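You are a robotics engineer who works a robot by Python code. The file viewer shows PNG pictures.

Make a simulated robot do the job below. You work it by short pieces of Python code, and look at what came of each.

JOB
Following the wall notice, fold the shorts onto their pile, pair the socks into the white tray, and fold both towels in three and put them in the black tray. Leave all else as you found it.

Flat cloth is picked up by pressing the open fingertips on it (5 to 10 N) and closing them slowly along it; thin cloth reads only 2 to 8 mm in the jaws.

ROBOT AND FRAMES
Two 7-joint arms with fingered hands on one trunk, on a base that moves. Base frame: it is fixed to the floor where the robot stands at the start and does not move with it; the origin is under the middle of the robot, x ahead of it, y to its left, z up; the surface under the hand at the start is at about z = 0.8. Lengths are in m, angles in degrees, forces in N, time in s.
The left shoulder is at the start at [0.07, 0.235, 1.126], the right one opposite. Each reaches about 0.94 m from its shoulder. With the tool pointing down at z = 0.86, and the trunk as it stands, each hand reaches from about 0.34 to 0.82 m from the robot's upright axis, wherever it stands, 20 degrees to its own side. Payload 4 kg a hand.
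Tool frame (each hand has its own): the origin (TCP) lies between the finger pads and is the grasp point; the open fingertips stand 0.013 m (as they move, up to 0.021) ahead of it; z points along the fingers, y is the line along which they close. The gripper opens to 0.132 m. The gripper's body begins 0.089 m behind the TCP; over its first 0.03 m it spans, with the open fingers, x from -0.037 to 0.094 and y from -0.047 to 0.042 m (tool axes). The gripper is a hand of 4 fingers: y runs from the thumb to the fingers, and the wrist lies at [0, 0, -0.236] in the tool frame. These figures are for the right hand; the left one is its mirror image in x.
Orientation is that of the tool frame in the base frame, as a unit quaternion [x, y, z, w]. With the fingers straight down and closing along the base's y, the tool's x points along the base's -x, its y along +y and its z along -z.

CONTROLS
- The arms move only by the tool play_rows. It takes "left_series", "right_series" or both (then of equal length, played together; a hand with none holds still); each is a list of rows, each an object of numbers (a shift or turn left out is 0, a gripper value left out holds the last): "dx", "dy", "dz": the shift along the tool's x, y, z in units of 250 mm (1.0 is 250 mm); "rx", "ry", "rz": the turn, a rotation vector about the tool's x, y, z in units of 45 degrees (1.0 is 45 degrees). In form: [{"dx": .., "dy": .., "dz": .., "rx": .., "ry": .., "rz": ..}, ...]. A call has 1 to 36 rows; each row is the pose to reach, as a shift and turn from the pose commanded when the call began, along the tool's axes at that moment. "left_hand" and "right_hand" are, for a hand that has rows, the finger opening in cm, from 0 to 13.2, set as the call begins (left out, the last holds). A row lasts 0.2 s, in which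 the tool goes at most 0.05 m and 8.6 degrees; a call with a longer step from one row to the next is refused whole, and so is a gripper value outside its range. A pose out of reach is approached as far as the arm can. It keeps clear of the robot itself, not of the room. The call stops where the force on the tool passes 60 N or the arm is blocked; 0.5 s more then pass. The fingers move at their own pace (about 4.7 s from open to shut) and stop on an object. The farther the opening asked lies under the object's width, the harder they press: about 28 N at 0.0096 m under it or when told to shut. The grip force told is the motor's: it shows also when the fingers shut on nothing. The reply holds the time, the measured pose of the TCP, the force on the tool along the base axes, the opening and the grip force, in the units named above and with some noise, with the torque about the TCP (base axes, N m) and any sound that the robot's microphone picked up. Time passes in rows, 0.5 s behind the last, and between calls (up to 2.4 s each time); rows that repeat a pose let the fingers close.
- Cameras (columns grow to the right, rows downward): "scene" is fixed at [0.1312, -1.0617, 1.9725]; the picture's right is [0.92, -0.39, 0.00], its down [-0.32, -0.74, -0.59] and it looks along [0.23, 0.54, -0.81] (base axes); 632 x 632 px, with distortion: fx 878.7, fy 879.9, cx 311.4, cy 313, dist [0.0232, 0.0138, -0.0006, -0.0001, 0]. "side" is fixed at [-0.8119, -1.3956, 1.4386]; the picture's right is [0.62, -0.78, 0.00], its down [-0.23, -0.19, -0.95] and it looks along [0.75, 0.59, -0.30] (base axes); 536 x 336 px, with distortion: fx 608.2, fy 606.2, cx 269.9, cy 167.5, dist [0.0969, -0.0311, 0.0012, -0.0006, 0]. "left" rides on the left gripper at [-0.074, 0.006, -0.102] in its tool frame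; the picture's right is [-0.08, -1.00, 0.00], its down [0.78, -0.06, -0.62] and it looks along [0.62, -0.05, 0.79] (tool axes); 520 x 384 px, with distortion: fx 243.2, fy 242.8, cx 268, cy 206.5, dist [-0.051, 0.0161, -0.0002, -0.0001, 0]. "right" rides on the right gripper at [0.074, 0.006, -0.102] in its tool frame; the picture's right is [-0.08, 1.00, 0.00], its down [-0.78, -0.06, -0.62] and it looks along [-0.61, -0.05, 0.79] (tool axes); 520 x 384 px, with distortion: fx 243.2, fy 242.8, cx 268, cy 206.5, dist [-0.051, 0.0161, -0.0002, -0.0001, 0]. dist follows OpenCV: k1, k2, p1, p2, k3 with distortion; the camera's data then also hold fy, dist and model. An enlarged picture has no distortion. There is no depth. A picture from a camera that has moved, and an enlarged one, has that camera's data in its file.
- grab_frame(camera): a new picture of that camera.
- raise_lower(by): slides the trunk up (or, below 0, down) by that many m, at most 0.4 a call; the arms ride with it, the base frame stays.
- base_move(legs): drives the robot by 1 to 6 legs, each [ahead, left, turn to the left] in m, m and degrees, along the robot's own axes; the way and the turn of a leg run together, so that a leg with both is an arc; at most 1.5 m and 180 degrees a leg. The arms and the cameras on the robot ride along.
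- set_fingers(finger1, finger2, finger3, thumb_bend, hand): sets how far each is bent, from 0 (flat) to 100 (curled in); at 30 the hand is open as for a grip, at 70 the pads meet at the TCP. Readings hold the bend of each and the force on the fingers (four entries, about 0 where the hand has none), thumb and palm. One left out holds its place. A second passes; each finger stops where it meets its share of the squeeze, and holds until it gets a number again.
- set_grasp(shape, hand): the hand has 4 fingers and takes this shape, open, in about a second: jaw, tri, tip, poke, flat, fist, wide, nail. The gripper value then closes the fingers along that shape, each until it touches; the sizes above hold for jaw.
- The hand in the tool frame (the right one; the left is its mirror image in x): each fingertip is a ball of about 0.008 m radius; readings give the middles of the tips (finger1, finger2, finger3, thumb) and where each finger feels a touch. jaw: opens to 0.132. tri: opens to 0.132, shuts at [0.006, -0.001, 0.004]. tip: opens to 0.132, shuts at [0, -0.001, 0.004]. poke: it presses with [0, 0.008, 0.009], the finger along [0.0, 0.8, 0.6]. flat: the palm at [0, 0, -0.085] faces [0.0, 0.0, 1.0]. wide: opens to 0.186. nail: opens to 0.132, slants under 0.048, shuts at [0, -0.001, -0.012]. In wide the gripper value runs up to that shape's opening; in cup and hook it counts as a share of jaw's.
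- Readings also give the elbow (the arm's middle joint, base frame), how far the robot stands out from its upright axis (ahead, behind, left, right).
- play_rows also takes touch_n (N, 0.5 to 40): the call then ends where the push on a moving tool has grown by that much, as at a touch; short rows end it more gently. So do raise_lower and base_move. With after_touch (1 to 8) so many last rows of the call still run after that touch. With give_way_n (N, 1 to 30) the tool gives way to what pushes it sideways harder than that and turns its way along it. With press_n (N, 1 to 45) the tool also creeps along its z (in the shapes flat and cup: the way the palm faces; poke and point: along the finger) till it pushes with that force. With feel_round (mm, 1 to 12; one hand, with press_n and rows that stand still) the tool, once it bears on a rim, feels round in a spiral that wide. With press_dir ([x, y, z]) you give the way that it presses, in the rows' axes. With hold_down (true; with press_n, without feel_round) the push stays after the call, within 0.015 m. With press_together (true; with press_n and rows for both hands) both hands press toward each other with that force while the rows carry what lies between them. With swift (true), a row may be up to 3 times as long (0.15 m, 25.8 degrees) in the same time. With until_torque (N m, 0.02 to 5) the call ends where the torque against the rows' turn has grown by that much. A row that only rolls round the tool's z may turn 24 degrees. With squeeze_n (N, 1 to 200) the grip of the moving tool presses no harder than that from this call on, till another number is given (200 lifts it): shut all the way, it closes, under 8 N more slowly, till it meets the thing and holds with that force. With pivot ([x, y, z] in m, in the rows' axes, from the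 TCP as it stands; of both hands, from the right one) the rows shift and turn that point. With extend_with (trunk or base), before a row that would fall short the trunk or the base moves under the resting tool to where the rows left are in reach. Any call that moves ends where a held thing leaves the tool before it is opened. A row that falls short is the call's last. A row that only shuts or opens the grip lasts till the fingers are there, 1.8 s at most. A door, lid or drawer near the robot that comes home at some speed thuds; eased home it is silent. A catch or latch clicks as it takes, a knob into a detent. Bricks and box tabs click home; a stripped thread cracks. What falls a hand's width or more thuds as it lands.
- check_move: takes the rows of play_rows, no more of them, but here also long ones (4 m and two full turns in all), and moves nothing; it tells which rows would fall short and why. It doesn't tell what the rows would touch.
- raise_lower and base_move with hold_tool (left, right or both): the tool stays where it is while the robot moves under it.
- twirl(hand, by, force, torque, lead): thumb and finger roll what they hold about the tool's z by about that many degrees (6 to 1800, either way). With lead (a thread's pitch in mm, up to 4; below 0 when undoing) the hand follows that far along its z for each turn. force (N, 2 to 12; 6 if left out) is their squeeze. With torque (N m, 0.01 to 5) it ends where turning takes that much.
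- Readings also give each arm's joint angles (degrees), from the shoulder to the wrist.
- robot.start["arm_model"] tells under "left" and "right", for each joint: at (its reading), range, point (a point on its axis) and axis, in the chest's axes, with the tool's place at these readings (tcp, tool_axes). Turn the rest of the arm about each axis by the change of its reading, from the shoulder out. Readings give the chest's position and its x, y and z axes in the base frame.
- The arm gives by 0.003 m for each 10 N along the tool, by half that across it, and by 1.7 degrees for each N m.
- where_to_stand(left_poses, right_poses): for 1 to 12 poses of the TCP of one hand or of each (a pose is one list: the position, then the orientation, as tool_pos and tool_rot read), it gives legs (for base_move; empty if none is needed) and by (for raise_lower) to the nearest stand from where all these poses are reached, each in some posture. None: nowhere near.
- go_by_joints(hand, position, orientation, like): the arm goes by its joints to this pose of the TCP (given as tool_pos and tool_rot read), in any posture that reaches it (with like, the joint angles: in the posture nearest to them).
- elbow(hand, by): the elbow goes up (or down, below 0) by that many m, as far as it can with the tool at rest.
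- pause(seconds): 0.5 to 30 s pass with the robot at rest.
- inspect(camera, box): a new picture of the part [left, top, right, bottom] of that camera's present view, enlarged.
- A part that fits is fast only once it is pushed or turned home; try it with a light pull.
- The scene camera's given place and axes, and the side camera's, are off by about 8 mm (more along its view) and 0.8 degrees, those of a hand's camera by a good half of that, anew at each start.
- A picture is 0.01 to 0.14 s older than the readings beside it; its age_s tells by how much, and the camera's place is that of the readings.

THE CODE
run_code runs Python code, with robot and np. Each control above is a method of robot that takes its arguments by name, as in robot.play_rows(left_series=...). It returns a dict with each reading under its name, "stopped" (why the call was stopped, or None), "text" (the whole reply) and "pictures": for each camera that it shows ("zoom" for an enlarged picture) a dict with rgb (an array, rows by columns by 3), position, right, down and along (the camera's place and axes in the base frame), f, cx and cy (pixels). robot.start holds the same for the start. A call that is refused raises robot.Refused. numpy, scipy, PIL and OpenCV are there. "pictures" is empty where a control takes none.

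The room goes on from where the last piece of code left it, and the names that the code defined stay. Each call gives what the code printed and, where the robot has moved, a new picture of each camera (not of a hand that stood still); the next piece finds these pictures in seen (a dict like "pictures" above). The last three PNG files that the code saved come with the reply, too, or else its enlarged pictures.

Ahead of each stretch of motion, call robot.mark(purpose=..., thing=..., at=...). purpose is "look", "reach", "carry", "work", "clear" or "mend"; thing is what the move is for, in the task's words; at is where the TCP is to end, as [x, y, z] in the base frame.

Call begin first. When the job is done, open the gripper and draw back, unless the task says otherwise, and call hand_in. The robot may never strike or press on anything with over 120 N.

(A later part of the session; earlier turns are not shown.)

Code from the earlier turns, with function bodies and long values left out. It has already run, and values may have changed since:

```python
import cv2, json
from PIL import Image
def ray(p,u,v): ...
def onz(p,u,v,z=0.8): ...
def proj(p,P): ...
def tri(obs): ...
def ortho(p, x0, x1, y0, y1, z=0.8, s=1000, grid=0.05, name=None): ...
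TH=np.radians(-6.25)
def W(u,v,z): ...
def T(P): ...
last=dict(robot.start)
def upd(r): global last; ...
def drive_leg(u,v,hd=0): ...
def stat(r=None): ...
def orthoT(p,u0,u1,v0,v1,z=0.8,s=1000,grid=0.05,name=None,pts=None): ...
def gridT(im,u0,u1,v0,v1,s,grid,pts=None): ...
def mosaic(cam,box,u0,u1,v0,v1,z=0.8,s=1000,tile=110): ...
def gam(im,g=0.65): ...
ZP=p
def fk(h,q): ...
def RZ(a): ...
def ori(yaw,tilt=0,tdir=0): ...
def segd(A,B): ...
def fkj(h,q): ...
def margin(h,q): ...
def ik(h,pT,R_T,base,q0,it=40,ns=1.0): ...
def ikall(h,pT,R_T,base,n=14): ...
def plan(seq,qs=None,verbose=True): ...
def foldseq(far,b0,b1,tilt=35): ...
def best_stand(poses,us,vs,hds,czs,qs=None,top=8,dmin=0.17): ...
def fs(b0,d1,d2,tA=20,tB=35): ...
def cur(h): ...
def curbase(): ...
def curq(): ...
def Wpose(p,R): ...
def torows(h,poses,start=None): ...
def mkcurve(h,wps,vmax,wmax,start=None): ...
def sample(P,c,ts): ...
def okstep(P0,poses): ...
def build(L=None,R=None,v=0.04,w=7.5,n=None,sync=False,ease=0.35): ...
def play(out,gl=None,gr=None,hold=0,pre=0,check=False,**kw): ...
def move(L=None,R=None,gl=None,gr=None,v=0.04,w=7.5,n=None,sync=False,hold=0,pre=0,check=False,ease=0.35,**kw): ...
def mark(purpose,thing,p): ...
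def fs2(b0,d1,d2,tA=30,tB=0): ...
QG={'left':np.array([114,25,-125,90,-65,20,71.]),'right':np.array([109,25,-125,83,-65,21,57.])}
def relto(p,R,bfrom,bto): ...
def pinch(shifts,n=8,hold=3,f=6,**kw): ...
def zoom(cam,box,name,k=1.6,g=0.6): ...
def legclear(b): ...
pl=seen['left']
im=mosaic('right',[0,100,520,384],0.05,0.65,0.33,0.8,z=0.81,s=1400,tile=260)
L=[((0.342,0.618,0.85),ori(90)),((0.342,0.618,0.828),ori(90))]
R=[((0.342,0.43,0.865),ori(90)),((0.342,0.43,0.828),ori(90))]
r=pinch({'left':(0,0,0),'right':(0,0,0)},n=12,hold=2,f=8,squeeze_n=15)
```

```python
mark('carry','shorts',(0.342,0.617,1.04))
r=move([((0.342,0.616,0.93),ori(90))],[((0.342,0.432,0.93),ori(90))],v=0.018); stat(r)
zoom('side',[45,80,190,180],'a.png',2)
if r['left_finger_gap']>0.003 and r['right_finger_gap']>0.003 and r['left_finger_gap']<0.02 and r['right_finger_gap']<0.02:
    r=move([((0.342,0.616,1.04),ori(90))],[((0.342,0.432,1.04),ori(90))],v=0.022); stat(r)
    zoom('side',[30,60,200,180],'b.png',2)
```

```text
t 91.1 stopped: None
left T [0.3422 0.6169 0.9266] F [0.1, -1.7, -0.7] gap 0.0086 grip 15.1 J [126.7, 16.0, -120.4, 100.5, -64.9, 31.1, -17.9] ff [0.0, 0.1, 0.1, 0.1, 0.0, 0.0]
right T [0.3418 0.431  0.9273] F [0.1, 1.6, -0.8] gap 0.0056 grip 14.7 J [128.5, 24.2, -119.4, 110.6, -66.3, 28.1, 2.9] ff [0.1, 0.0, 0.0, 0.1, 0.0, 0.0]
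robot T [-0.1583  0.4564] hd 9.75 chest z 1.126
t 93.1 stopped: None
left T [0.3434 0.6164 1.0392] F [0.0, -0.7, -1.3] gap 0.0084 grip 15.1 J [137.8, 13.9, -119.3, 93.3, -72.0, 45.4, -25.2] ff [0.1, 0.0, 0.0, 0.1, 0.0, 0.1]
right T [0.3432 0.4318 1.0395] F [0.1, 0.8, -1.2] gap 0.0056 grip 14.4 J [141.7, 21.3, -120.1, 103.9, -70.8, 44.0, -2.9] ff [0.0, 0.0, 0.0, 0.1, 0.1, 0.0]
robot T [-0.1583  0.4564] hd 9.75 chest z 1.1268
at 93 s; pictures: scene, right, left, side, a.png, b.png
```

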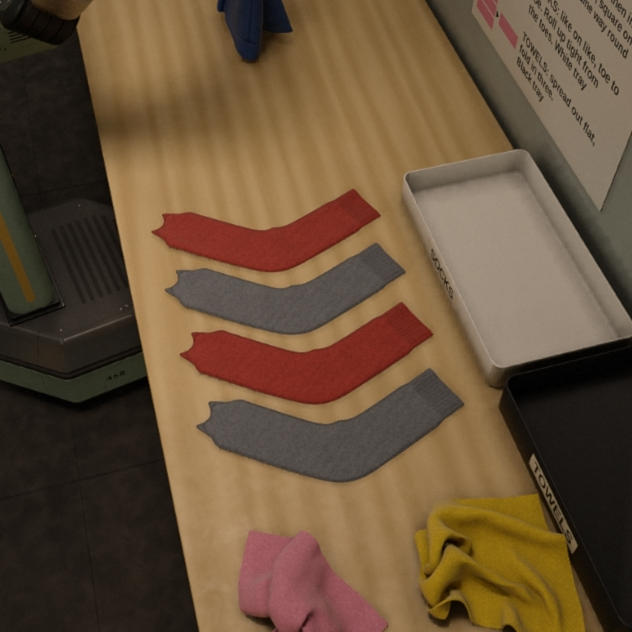

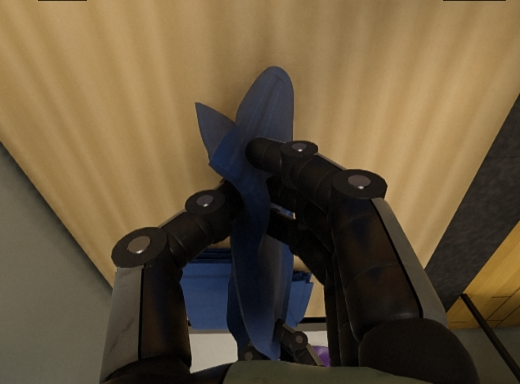

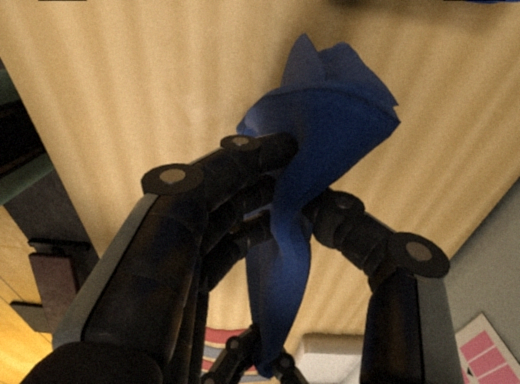

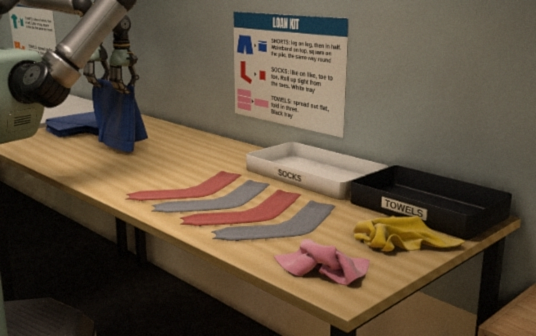

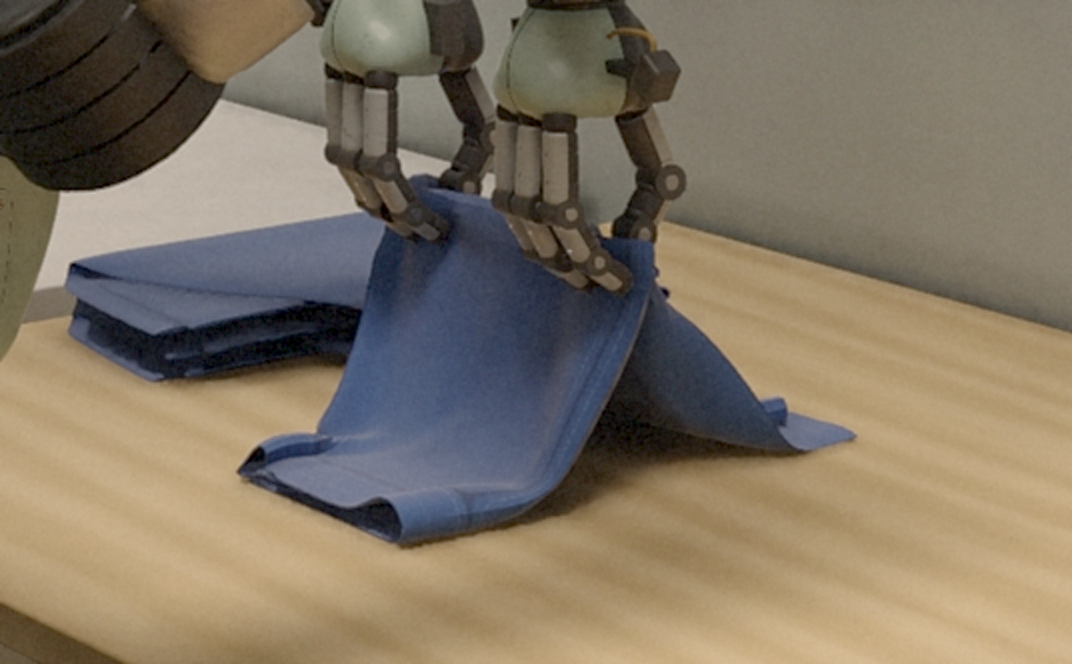

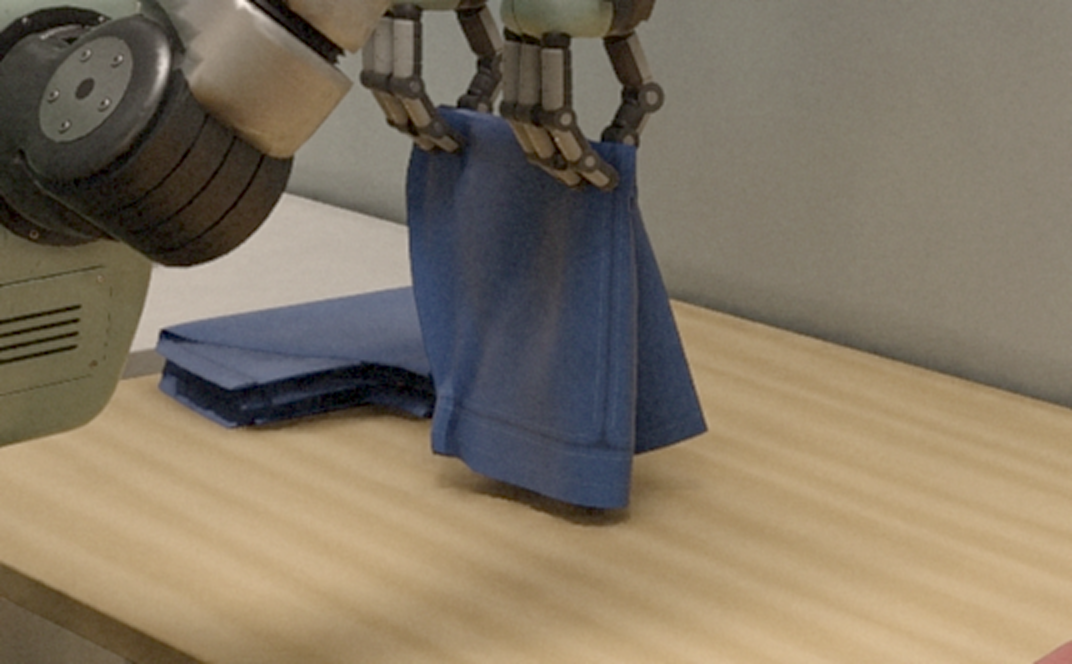

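```python
bc=curbase(); D=0.185
def pair(uc,vc,z,yaw,tilt=0,td=0):
    d=RZ(yaw-90)@np.array([0,D/2,0]); c=np.array([uc,vc,z])
    return (c+d,ori(yaw,tilt,td)),(c-d,ori(yaw,tilt,td))
def rel(pp,b): return [relto(p,R,b,bc) for p,R in pp]
for b in((-0.055,0.59,33,1.126),(-0.055,0.59,38,1.126),(-0.05,0.57,42,1.126)):
    s0=rel(pair(0.44,0.76,1.04,180),b)
    c0=(s0[0][0]+s0[1][0])/2; y1=180-(b[2]-bc[2])
    seq=[pair(0.343+(c0[0]-0.343)*s,0.524+(c0[1]-0.524)*s,1.04,90+(y1-90)*s) for s in(0.33,0.66,1)]
    seq+=[rel(pair(0.44,v,z,180),b) for v,z in((0.84,0.99),(0.90,0.935),(0.935,0.88),(0.96,0.88))]
    print(b,np.round(c0,3),move([x[0] for x in seq],[x[1] for x in seq],check=True,sync=True).split('fingertips')[0])
```

```text
(-0.055, 0.59, 33, 1.126) [0.369 0.42  1.04 ] right hand would fall short: row 19 (row 19: joint 3 at its end (1 is at the shoulder); short by 0.011 m and 0.0 degrees; another posture of the arm reaches the last pose; with extend_with the robot looks for a place from which the rows are in reach)
left 
(-0.055, 0.59, 38, 1.126) [0.363 0.374 1.04 ] every row is in reach
left 
(-0.05, 0.57, 42, 1.126) [0.362 0.358 1.04 ] every row is in reach
left
at 97 s; pictures: scene, side
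```

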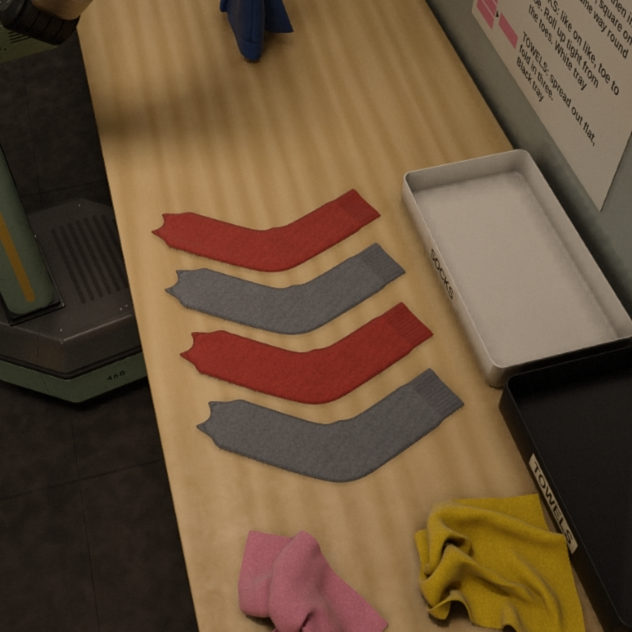

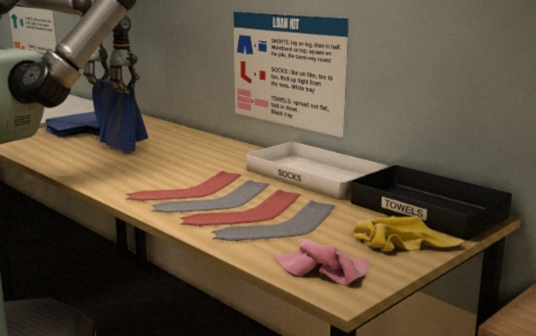

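```python
bl=(-0.055,0.59,38,1.126)
s0=rel(pair(0.44,0.76,1.04,180),bl); c0=(s0[0][0]+s0[1][0])/2; y1=180-(bl[2]-bc[2])
seq=[pair(0.343+(c0[0]-0.343)*s,0.524+(c0[1]-0.524)*s,1.04+0.004*s,90+(y1-90)*s) for s in(0.2,0.4,0.6,0.8,1)]
mark('carry','shorts',(0.3475,0.66,1.044))
r=move([x[0] for x in seq],[x[1] for x in seq],sync=True,v=0.025,w=5); stat(r)
if min(r['left_finger_gap'],r['right_finger_gap'])>0.003:
    r=upd(robot.base_move(legs=[drive_leg(-0.058,0.485,38)])); stat(r)
zoom('side',[30,60,200,180],'b.png',2)
```

```text
t 100.0 stopped: None
left T [0.2813 0.4173 1.0446] F [1.3, -0.7, -0.9] gap 0.008 grip 15.1 J [137.4, -6.3, -103.9, 88.3, -71.2, 47.2, 58.8] ff [0.0, 0.0, 0.0, 0.0, 0.0, 0.0]
right T [0.4451 0.3303 1.0437] F [-1.4, 1.0, -1.2] gap 0.0052 grip 15.7 J [143.0, 21.6, -139.2, 87.8, -69.3, 48.4, -88.5] ff [0.0, 0.1, 0.0, 0.0, 0.0, 0.0]
robot T [-0.1583  0.4564] hd 9.75 chest z 1.1267
t 102.5 stopped: None
left T [0.3466 0.6593 1.044 ] F [1.5, 0.1, -0.8] gap 0.0078 grip 14.6 J [137.4, -6.3, -103.9, 88.3, -71.1, 47.2, 58.8] ff [0.0, 0.0, 0.0, 0.0, 0.0, 0.0]
right T [0.5315 0.6604 1.0445] F [-1.4, 0.2, -1.1] gap 0.005 grip 14.7 J [143.1, 21.7, -139.1, 87.9, -69.4, 48.4, -88.4] ff [0.0, 0.0, 0.1, 0.1, 0.1, 0.0]
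robot T [-0.059   0.4864] hd 38.25 chest z 1.1268
at 103 s; pictures: scene, right, left, side, b.png
```

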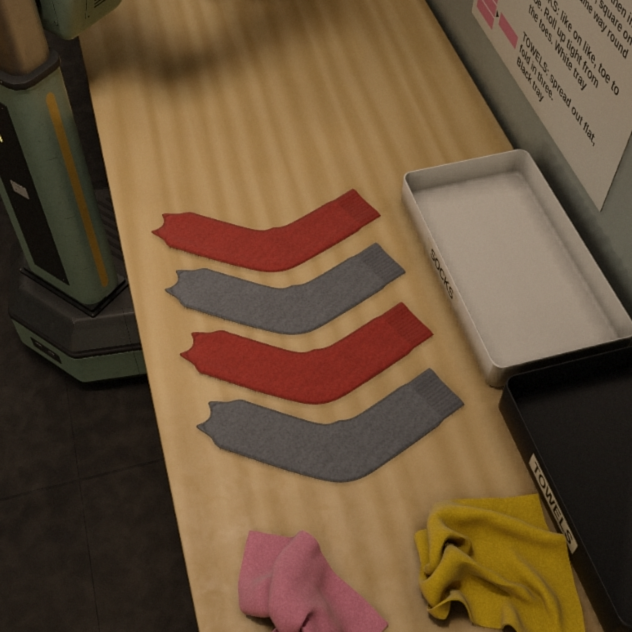

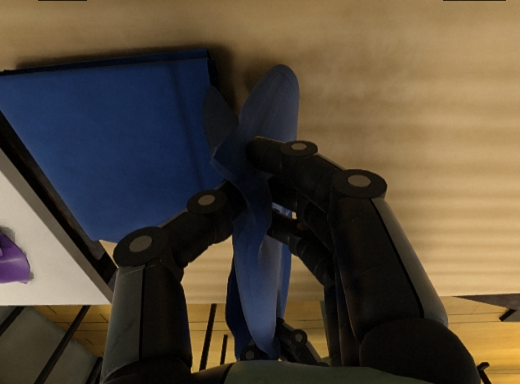

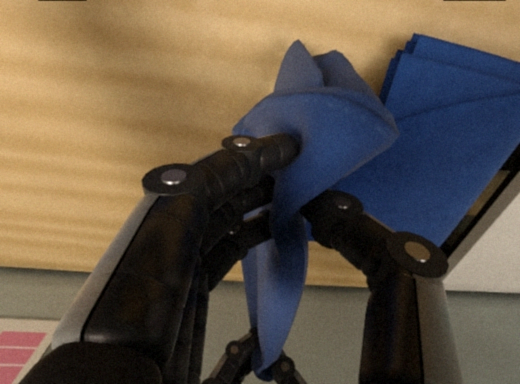

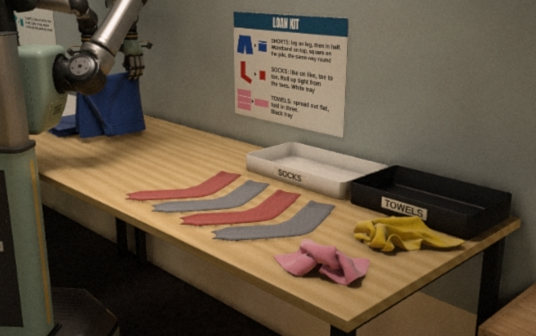

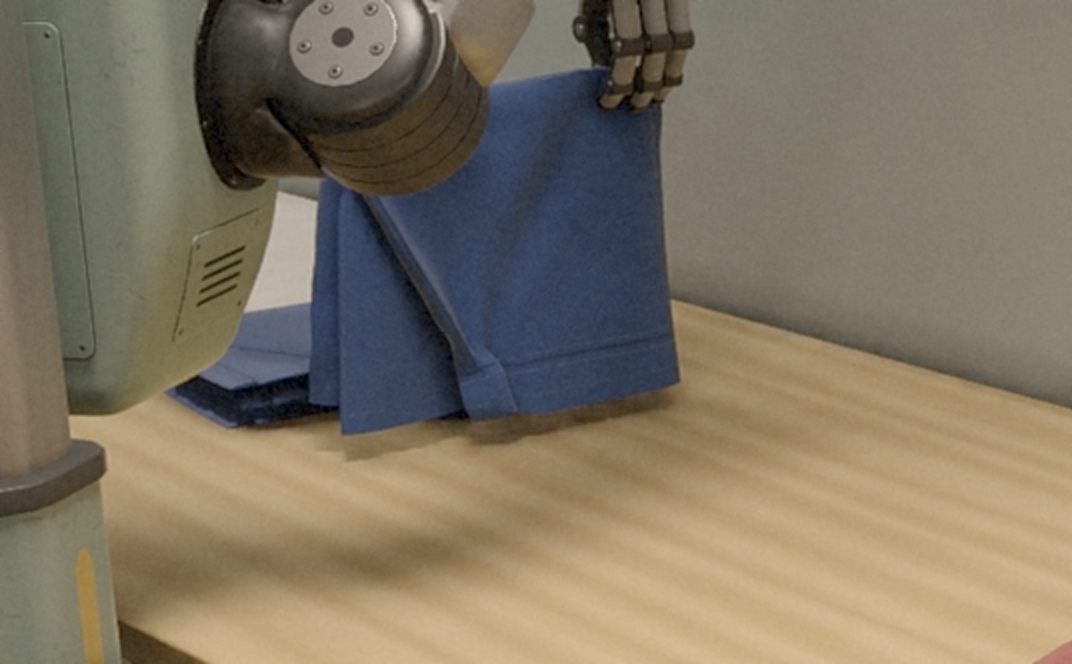

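```python
for h,n in(('left','a.png'),('right','b.png')):
    p=seen[h]
    Image.fromarray(gridT(gam(orthoT(p,0.2,0.65,0.6,1.08,z=0.848,s=1600),0.6),0.2,0.65,0.6,1.08,1600,0.05)).save(n)
print(tri([(seen['right'],208,56),(ZP,1035/2,305/2)]))
```

```text
(array([0.87184446, 0.66382121, 0.83706482]), [0.013204417671142629, 0.013204417671142618])
at 103 s; pictures: a.png, b.png
```

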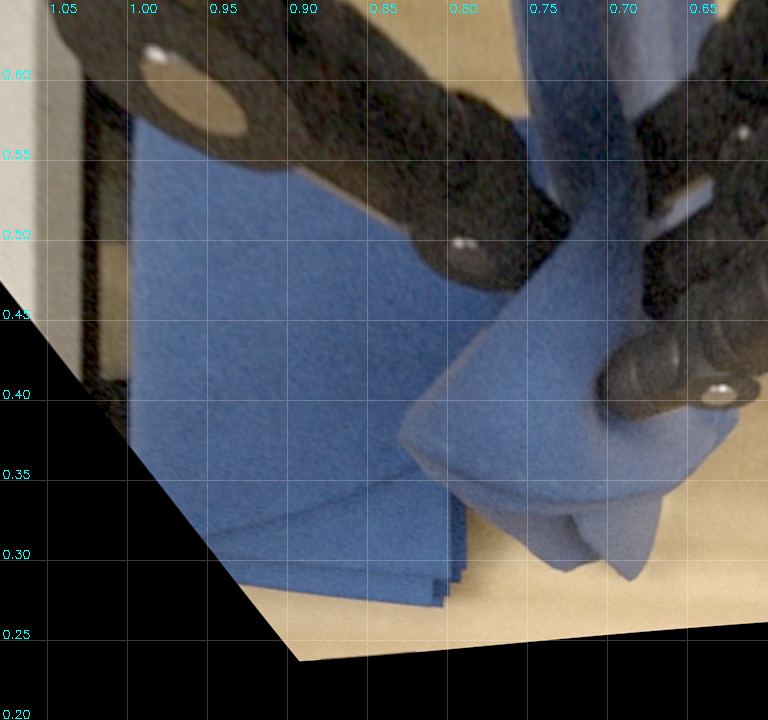

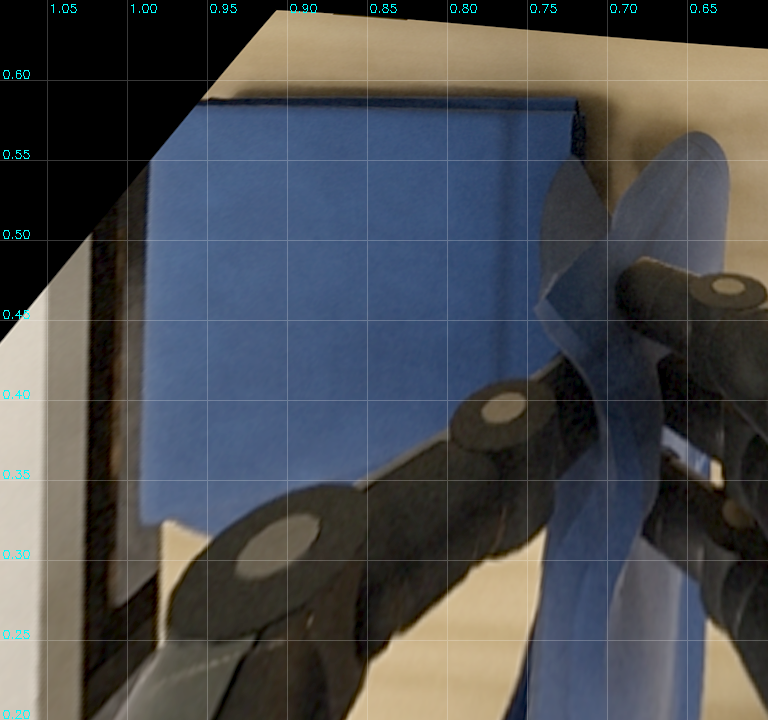

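```python
x,y,hd=last['robot x, y, heading']; hdT=hd-np.degrees(TH)
mark('carry','shorts',(0.3545,0.94,0.89))
r=upd(robot.base_move(legs=[drive_leg(-0.053,0.592,hdT)])); stat(r)
zoom('side',[30,70,170,165],'a.png',2)
seq=[pair(0.447,v,z,180) for v,z in((0.80,1.022),(0.85,0.985),(0.905,0.932),(0.935,0.892))]
L=[x[0] for x in seq];R=[x[1] for x in seq]
t=move(L,R,check=True,sync=True); print(t[:200])
if t.startswith('every'):
    r=move(L,R,sync=True,v=0.018); stat(r)
zoom('side',[30,70,170,165],'b.png',2)
```

```text
t 104.9 stopped: None
left T [0.3517 0.7667 1.0441] F [1.2, 0.4, -0.9] gap 0.0078 grip 15.5 J [137.4, -6.3, -103.8, 88.3, -71.1, 47.2, 58.8] ff [0.0, 0.0, 0.1, 0.1, 0.0, 0.1]
right T [0.5369 0.7673 1.0443] F [-1.6, 0.0, -0.9] gap 0.005 grip 14.6 J [143.1, 21.7, -139.1, 88.0, -69.4, 48.4, -88.4] ff [0.0, 0.0, 0.0, 0.1, 0.0, 0.0]
robot T [-0.0531  0.5905] hd 38.15 chest z 1.1267
every row is in reach
left fingertips at the last pose, as now bent (base frame): [[0.657, 0.897, 0.888], [0.679, 0.888, 0.887], [0.703, 0.889, 0.889], [0.682, 0.911, 0.89]]
right fingertips at the la
t 108.7 stopped: None
left T [0.3538 0.9357 0.8919] F [0.8, -1.0, -0.6] gap 0.0078 grip 14.7 J [122.2, 7.0, -121.1, 93.5, -61.5, 30.0, 47.4] ff [0.0, 0.0, 0.1, 0.0, 0.0, 0.0]
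right T [0.5387 0.936  0.8929] F [-0.6, -0.4, 0.0] gap 0.005 grip 15.4 J [114.2, 0.4, -134.6, 55.6, -65.4, 43.8, -86.4] ff [0.0, 0.0, 0.0, 0.0, 0.1, 0.0]
robot T [-0.0531  0.5903] hd 38.15 chest z 1.1268
at 109 s; pictures: scene, right, left, side, a.png, b.png
```

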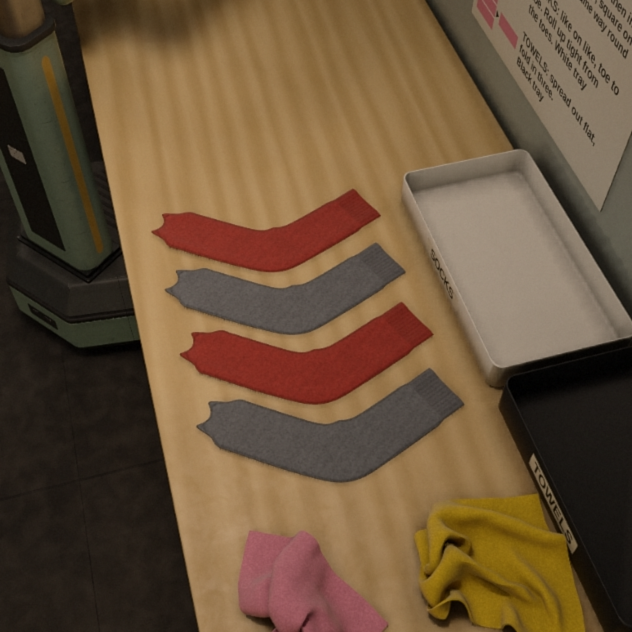

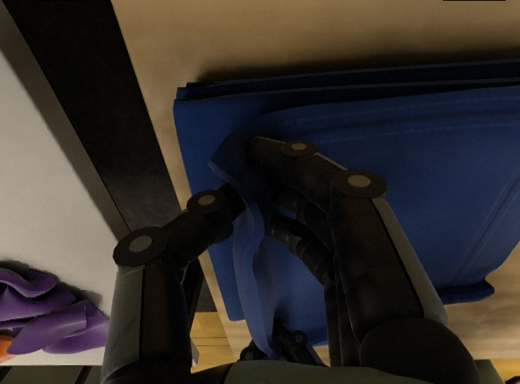

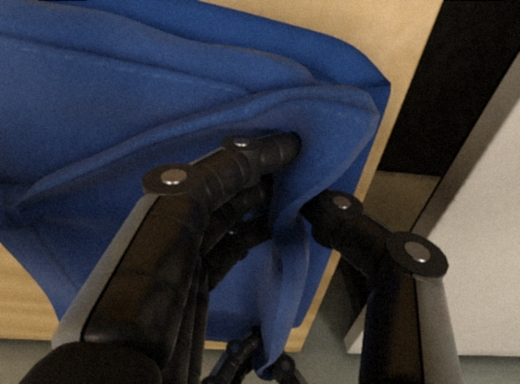

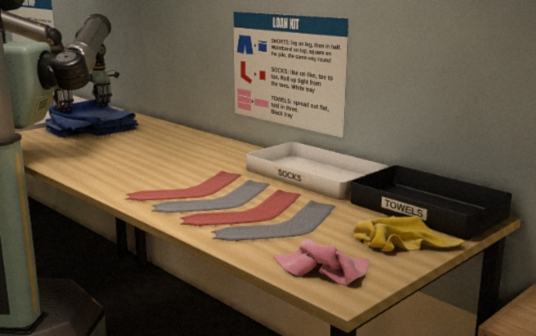

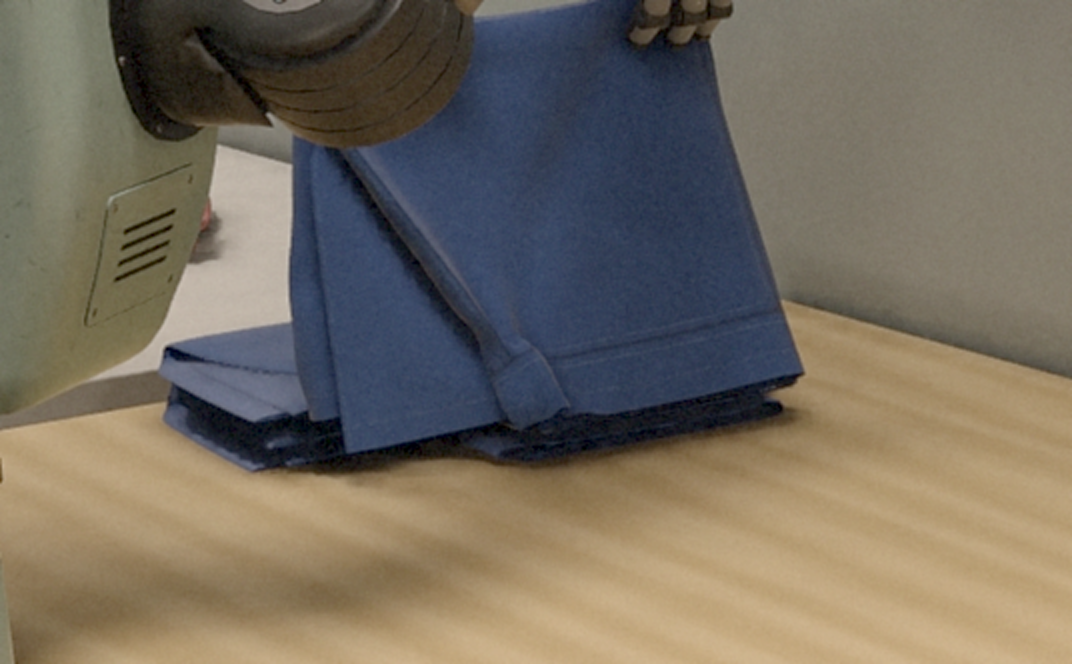

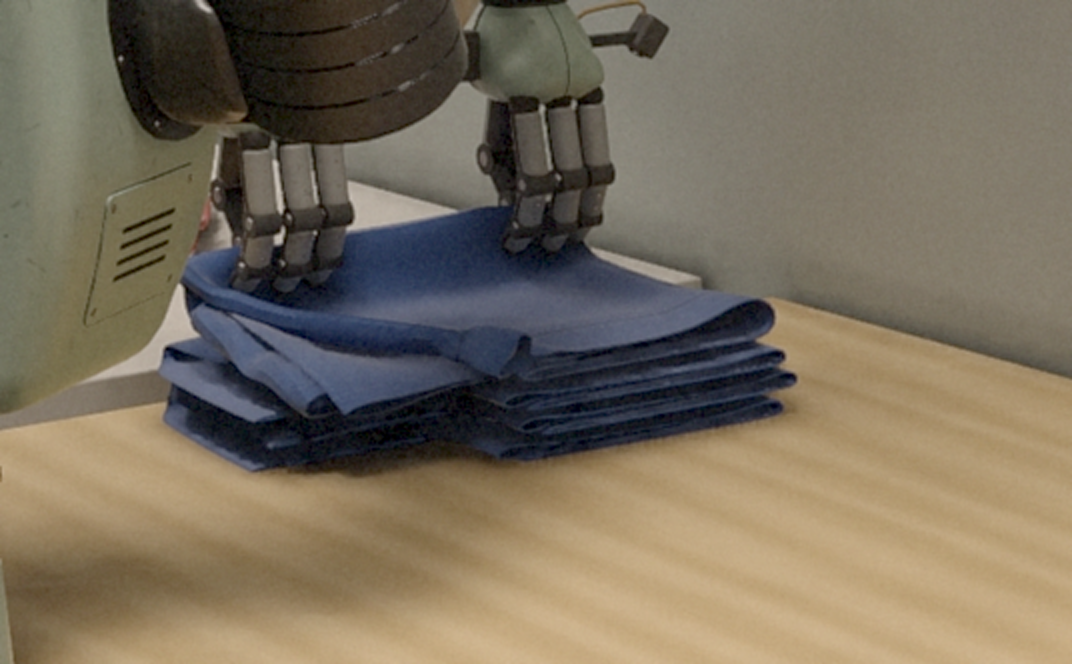

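```python
seq=[pair(0.448,0.944,0.879,180)]
mark('carry','shorts',seq[-1][0][0])
r=move([x[0] for x in seq],[x[1] for x in seq],sync=True,v=0.008); stat(r)
seq=[pair(0.448,0.965,0.882,180,5,90),pair(0.448,0.995,0.888,180,14,90),pair(0.445,0.99,0.93,180,14,90),pair(0.44,0.90,0.99,180,5,90)]
o=build([x[0] for x in seq],[x[1] for x in seq],v=0.016,w=5,sync=True)
t=play(o,check=True); print(t[:200])
if t.startswith('every'):
    mark('clear','shorts',seq[-1][0][0])
    r=play(o,pre=4,gl=3.2,gr=3.2); stat(r)
zoom('side',[30,80,170,165],'b.png',2)
```

```text
t 109.5 stopped: None
left T [0.3562 0.9436 0.8798] F [0.3, -0.9, 0.3] gap 0.0078 grip 14.8 J [120.8, 7.4, -122.1, 92.8, -60.5, 28.9, 46.3] ff [0.1, 0.0, 0.0, 0.0, 0.0, 0.1]
right T [0.5404 0.9438 0.879 ] F [-0.7, -1.1, 0.7] gap 0.005 grip 15.2 J [110.7, -1.2, -133.3, 50.3, -67.8, 43.4, -89.7] ff [0.1, 0.1, 0.1, 0.1, 0.0, 0.0]
robot T [-0.0531  0.5903] hd 38.15 chest z 1.1271
every row is in reach
left fingertips at the last pose, as now bent (base frame): [[0.647, 0.863, 0.986], [0.669, 0.854, 0.984], [0.692, 0.855, 0.987], [0.671, 0.877, 0.989]]
right fingertips at the l
t 114.2 stopped: None
left T [0.3472 0.9002 0.9895] F [-0.1, 0.4, 0.4] gap 0.0328 grip 0.1 J [132.5, 2.9, -114.7, 93.1, -70.5, 38.1, 48.4] ff [0.0, 0.1, 0.0, 0.0, 0.1, 0.0]
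right T [0.5334 0.9007 0.9891] F [0.1, 0.2, -0.2] gap 0.0322 grip 0.1 J [124.0, 11.7, -125.0, 67.2, -72.7, 41.0, -88.8] ff [0.1, 0.1, 0.0, 0.1, 0.0, 0.1]
robot T [-0.0531  0.5903] hd 38.15 chest z 1.1269
at 114 s; pictures: scene, right, left, side, b.png
```

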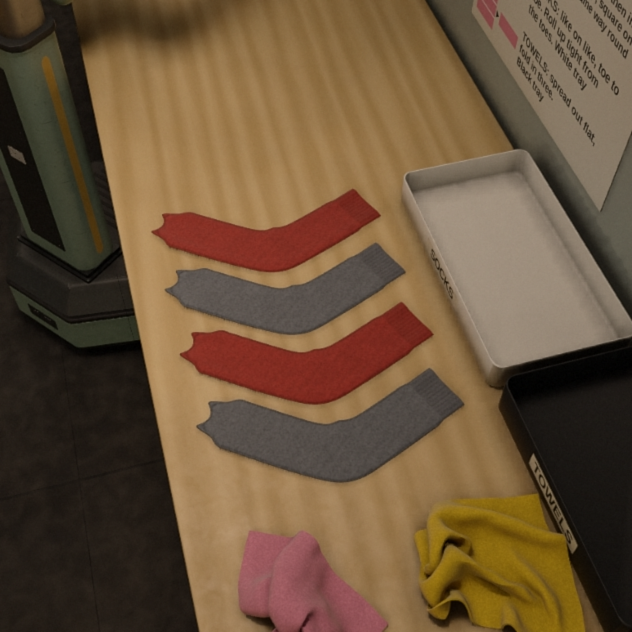

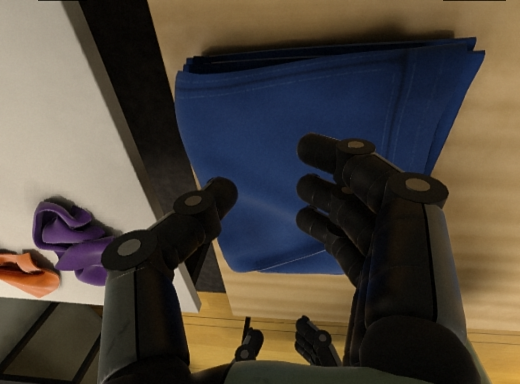

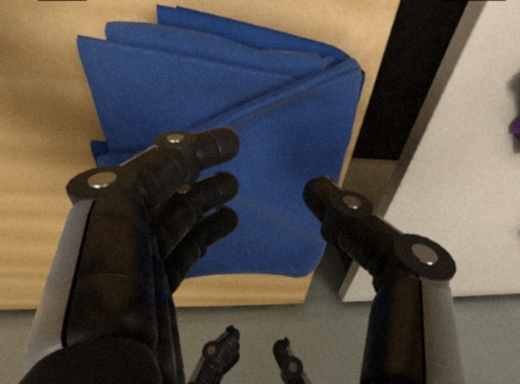

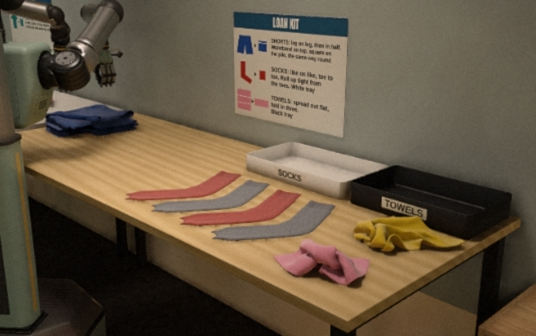

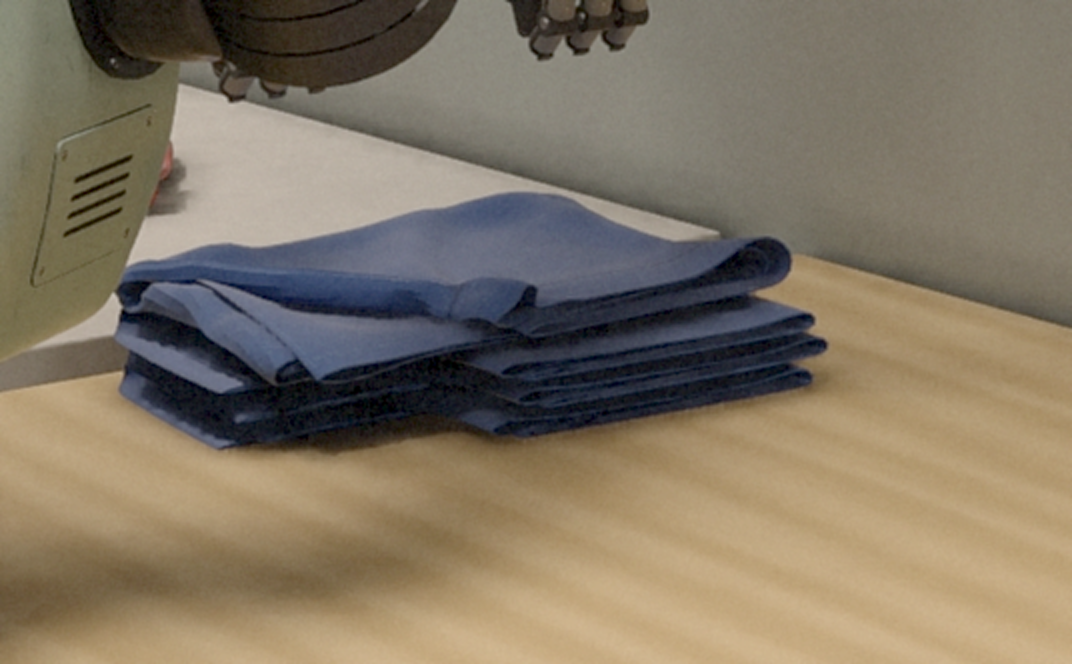

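```python
zoom('side',[90,98,145,133],'a.png',2,0.5)
zoom('right',[160,20,500,200],'b.png',2,0.5)
im=gam(orthoT(seen['left'],0.2,0.65,0.65,1.08,z=0.86,s=1400),0.6); im2=gam(orthoT(seen['right'],0.2,0.65,0.65,1.08,z=0.865,s=1400),0.6)
Image.fromarray(np.hstack([gridT(x,0.2,0.65,0.65,1.08,1400,0.05) for x in(im,im2)])).save('c.png')
```

```text
at 114 s; pictures: a.png, b.png, c.png
```

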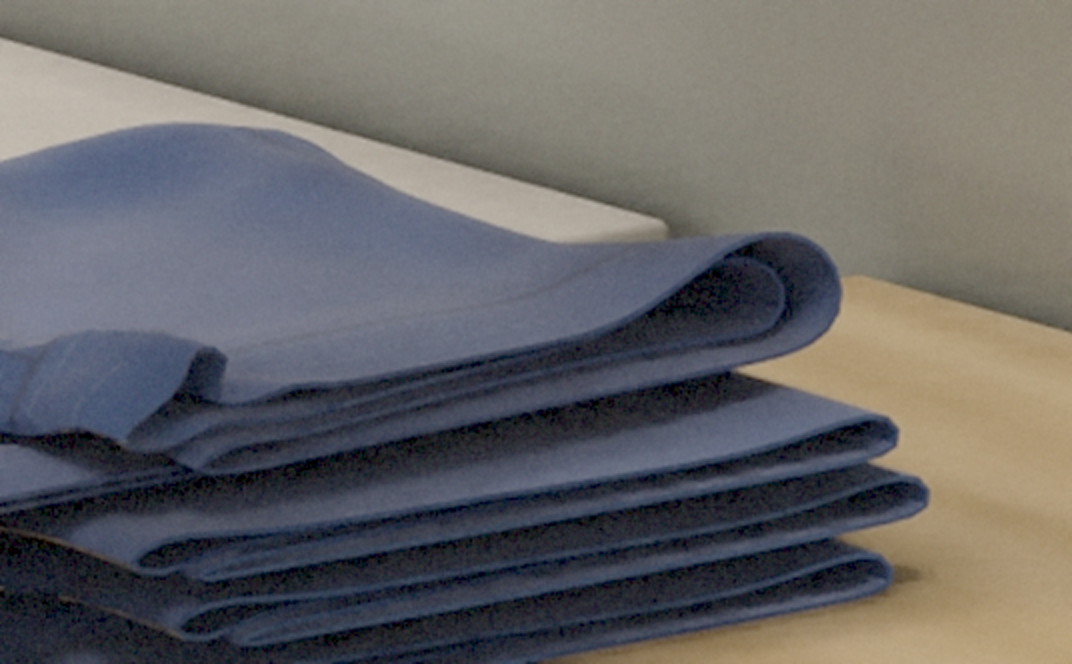

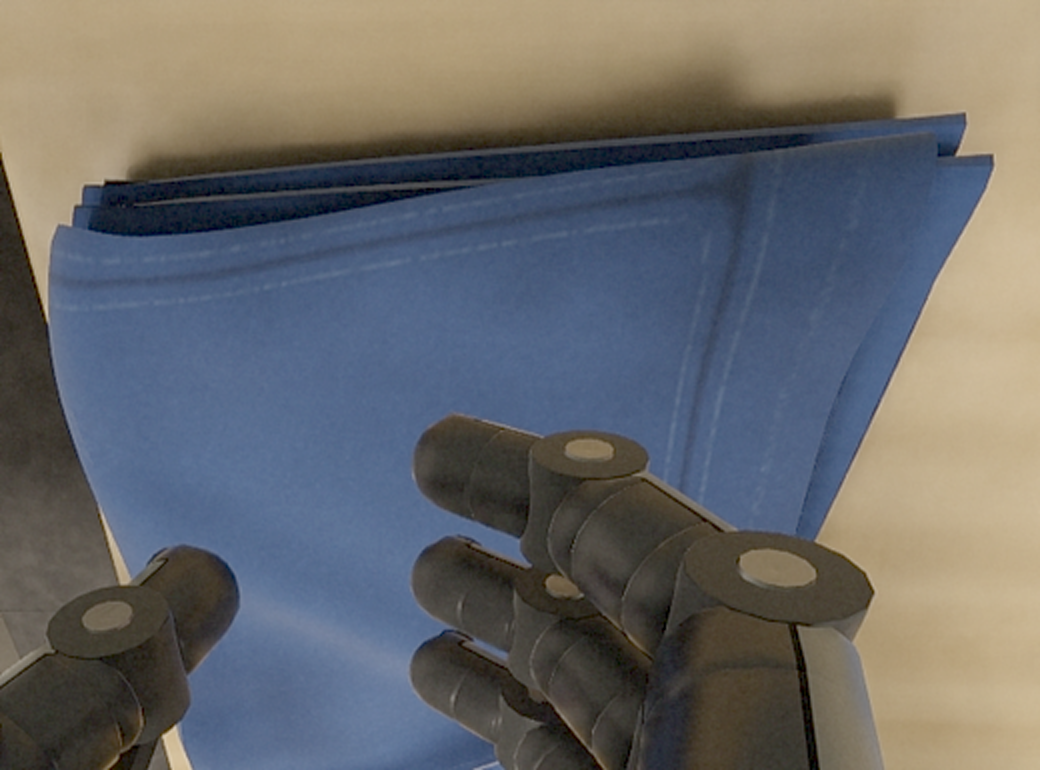

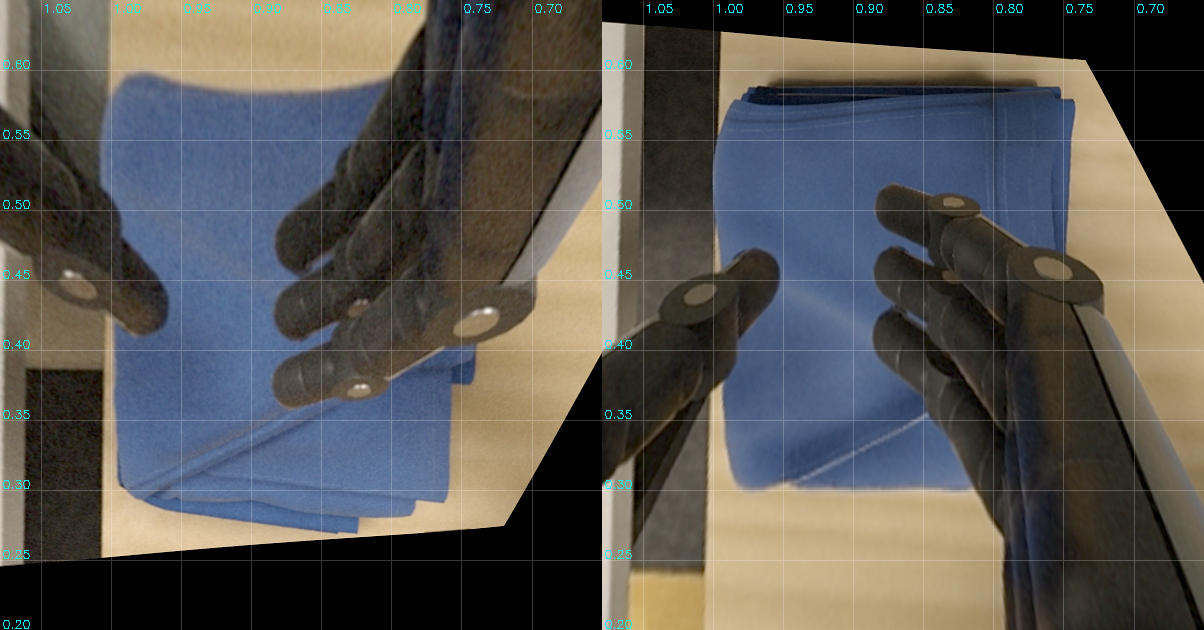

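```python
RG=(0,0.62,-0.65,0.25); SS=1500
im=mosaic('scene',[130,150,480,500],*RG,z=0.802,s=SS,tile=180); REF1=im
def px2T(c,r,RG=RG,s=SS): return np.array([RG[1]-(r+.5)/s,RG[3]-(c+.5)/s])
def masks(im):
    f=cv2.GaussianBlur(im,(5,5),0).astype(float); R_,G_,B_=f[...,0],f[...,1],f[...,2]
    red=(R_>1.9*G_)&(R_>50); gray=(B_>0.8*R_)&(R_>40)&(R_<125)
    return red,gray
red,gray=masks(im); SK={}
for nm,m in(('red',red),('gray',gray)):
    n,lab,st,cen=cv2.connectedComponentsWithStats(cv2.morphologyEx(m.astype(np.uint8),cv2.MORPH_OPEN,np.ones((5,5))))
    ids=[i for i in range(1,n) if 0.02<st[i,4]/SS**2<0.045 and px2T(*cen[i])[0]<0.35]; ids.sort(key=lambda i:cen[i][0])
    for k,i in enumerate(ids):
        rr,cc=np.nonzero(lab==i); P=np.stack([RG[1]-(rr+.5)/SS,RG[3]-(cc+.5)/SS],1); SK[nm+str(k+1)]=P
        s=''
        for u in(0.09,0.13,0.18,0.245,0.31,0.37,0.41):
            q=P[abs(P[:,0]-u)<0.002]; s+=' %.2f:[%.3f %.3f]'%(u,q[:,1].max(),q[:,1].min())
        print(nm,k+1,np.round(P.mean(0),4),round(len(P)/SS**2,4),s)
fd=np.array([np.cos(np.radians(-34)),np.sin(np.radians(-34))]); ld=np.array([np.cos(np.radians(20)),np.sin(np.radians(20))])
def ends(P):
    a=P[P[:,0]<0.2]; t=a@fd; t0=t.min(); q=a[abs(t-t0-0.045)<0.003]; n=np.array([-fd[1],fd[0]]); w=q@n
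    toe=fd*(t0+0.006)+n*(w.max()+w.min())/2
    b=P[P[:,0]>0.3]; t=b@ld; t1=np.percentile(t,99.5); q=b[abs(t-t1+0.03)<0.003]; n=np.array([-ld[1],ld[0]]); w2=q@n
    cuff=ld*t1+n*(w2.max()+w2.min())/2
    return toe,cuff,w.max()-w.min(),w2.max()-w2.min()
pts=[]
for k,P in SK.items(): e=ends(P); print(k,[np.round(x,4) for x in e]); pts+=[e[0],e[1],e[0]+0.04*fd,e[1]-0.038*ld]
Image.fromarray(gridT(im,*RG,SS,0.05,pts)).save('a.png')
```

```text
red 1 [ 0.2462 -0.0655] 0.0359  0.09:[0.034 -0.058] 0.13:[0.023 -0.088] 0.18:[-0.015 -0.124] 0.24:[-0.052 -0.151] 0.31:[-0.042 -0.135] 0.37:[-0.020 -0.113] 0.41:[-0.006 -0.095]
red 2 [ 0.2414 -0.334 ] 0.0359  0.09:[-0.237 -0.330] 0.13:[-0.249 -0.360] 0.18:[-0.287 -0.395] 0.24:[-0.320 -0.420] 0.31:[-0.309 -0.402] 0.37:[-0.288 -0.380] 0.41:[-0.273 -0.362]
gray 1 [ 0.2435 -0.1995] 0.0348  0.09:[-0.102 -0.192] 0.13:[-0.114 -0.222] 0.18:[-0.152 -0.258] 0.24:[-0.187 -0.284] 0.31:[-0.176 -0.267] 0.37:[-0.155 -0.245] 0.41:[-0.140 -0.226]
gray 2 [ 0.2387 -0.4682] 0.0349  0.09:[-0.373 -0.465] 0.13:[-0.386 -0.495] 0.18:[-0.424 -0.530] 0.24:[-0.455 -0.552] 0.31:[-0.443 -0.534] 0.37:[-0.423 -0.512] 0.41:[-0.408 -0.494]
red1 [array([0.0644, 0.0144]), array([ 0.4348, -0.0419]), np.float64(0.0864), np.float64(0.0829)]
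red2 [array([ 0.0591, -0.2541]), array([ 0.4301, -0.3103]), np.float64(0.0865), np.float64(0.0822)]
gray1 [array([ 0.0625, -0.1201]), array([ 0.4313, -0.1759]), np.float64(0.0849), np.float64(0.0801)]
gray2 [array([ 0.0578, -0.3887]), array([ 0.4268, -0.4449]), np.float64(0.0849), np.float64(0.0796)]
at 114 s; pictures: a.png
```

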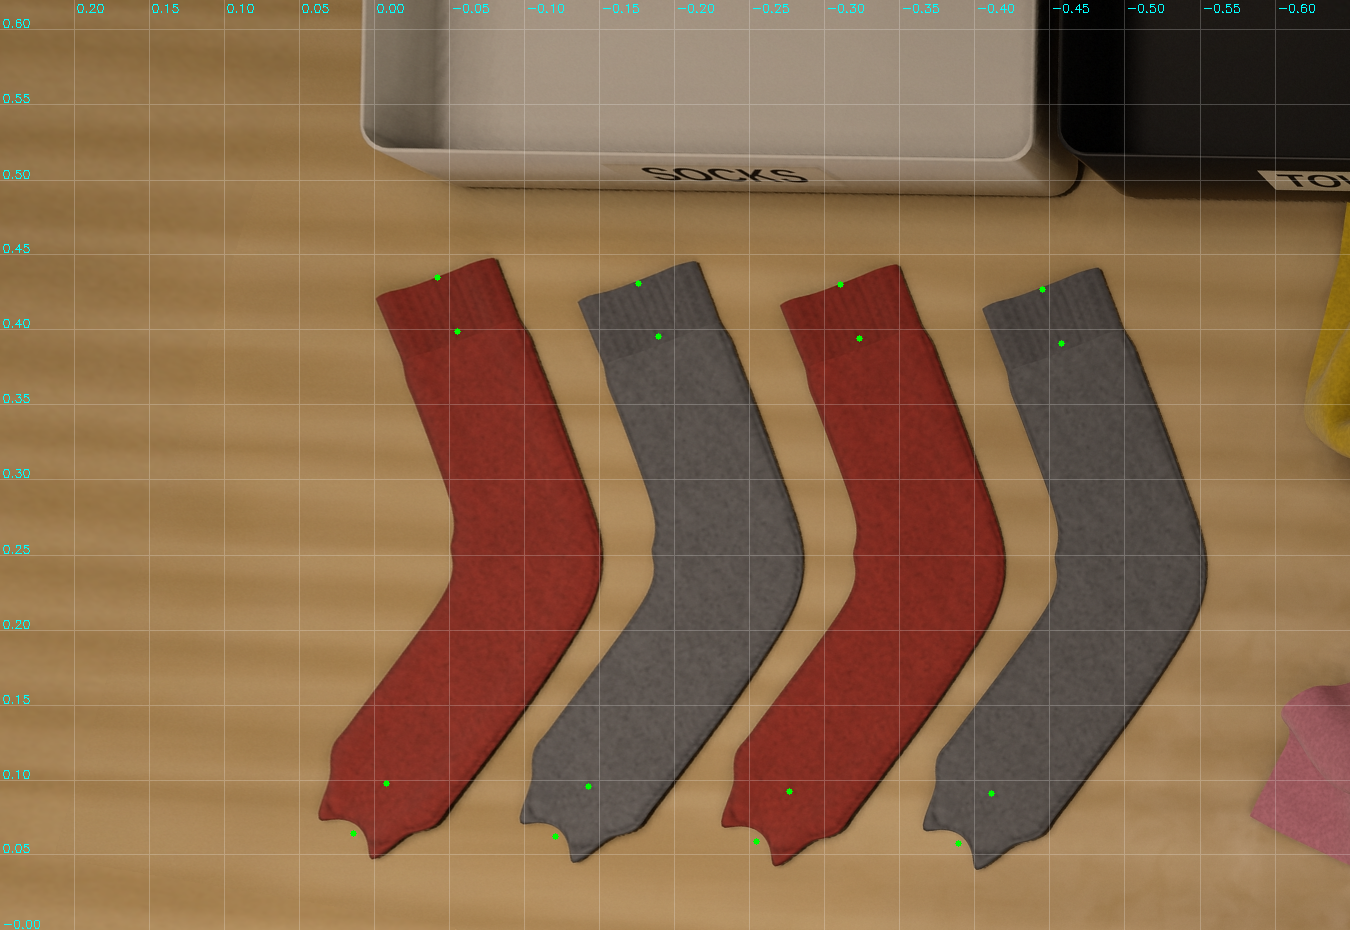

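```python
def sockpts(k):
    t,c,_,_=ends(SK[k]); return t+0.046*fd, c-0.038*ld
def P3(p,z,dv=0): return np.array([p[0],p[1]+dv,z])
a,b=sockpts('red2'); a2,b2=sockpts('red1')
for nm,yl,yr,hds,vs in(('left near',56,-70,(20,32,45),(-0.55,-0.48,-0.41,-0.34)),):
    poses=[((P3(a,0.815),ori(yl)),(P3(b,0.815),ori(yr))),((P3(a,0.99,-0.03),ori(yl)),(P3(b,0.99,-0.03),ori(yr))),((P3(a2,0.82),ori(yl)),(P3(b2,0.82),ori(yr)))]
    print(nm); _=best_stand(poses,(-0.16,-0.21,-0.26),vs,hds,(1.126,1.2),qs={'left':QG['left']-[0,0,0,0,0,0,100],'right':QG['right']+[0,0,0,0,0,0,70]},dmin=0.15)
poses=[((P3(b,0.815),ori(110)),(P3(a,0.815),ori(56))),((P3(b,0.99,-0.03),ori(110)),(P3(a,0.99,-0.03),ori(56))),((P3(b2,0.82),ori(110)),(P3(a2,0.82),ori(56)))]
print('left far'); _=best_stand(poses,(-0.16,-0.21,-0.26),(-0.1,-0.03,0.04,0.11),(-20,-32,-45),(1.126,1.2),qs={'left':QG['left'],'right':QG['right']-[0,0,0,0,0,0,90]},dmin=0.15)
```

```text
left near
(8.5, 0.21, (-0.16, -0.34, 32.0, 1.2))
(8.3, 0.22, (-0.21, -0.34, 32.0, 1.2))
(6.8, 0.24, (-0.16, -0.41, 32.0, 1.2))
(6.1, 0.25, (-0.16, -0.41, 32.0, 1.126))
(6.0, 0.21, (-0.16, -0.34, 32.0, 1.126))
(5.8, 0.22, (-0.21, -0.34, 32.0, 1.126))
(3.8, 0.24, (-0.16, -0.34, 20.0, 1.126))
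(3.6, 0.22, (-0.26, -0.41, 45.0, 1.2))
left far
(1.1, 0.18, (-0.16, 0.04, -45.0, 1.126))
(1.0, 0.19, (-0.16, 0.04, -45.0, 1.2))
(1.0, 0.19, (-0.21, -0.03, -32.0, 1.2))
(1.0, 0.18, (-0.16, -0.03, -32.0, 1.2))
(1.0, 0.16, (-0.16, -0.03, -32.0, 1.126))
(np.float64(-3.1), 0.2, (-0.21, 0.04, -45.0, 1.2))
(np.float64(-4.4), 0.18, (-0.21, -0.1, -20.0, 1.2))
(np.float64(-5.8), 0.16, (-0.21, -0.1, -20.0, 1.126))
at 114 s; pictures: none, as the robot has not moved
```

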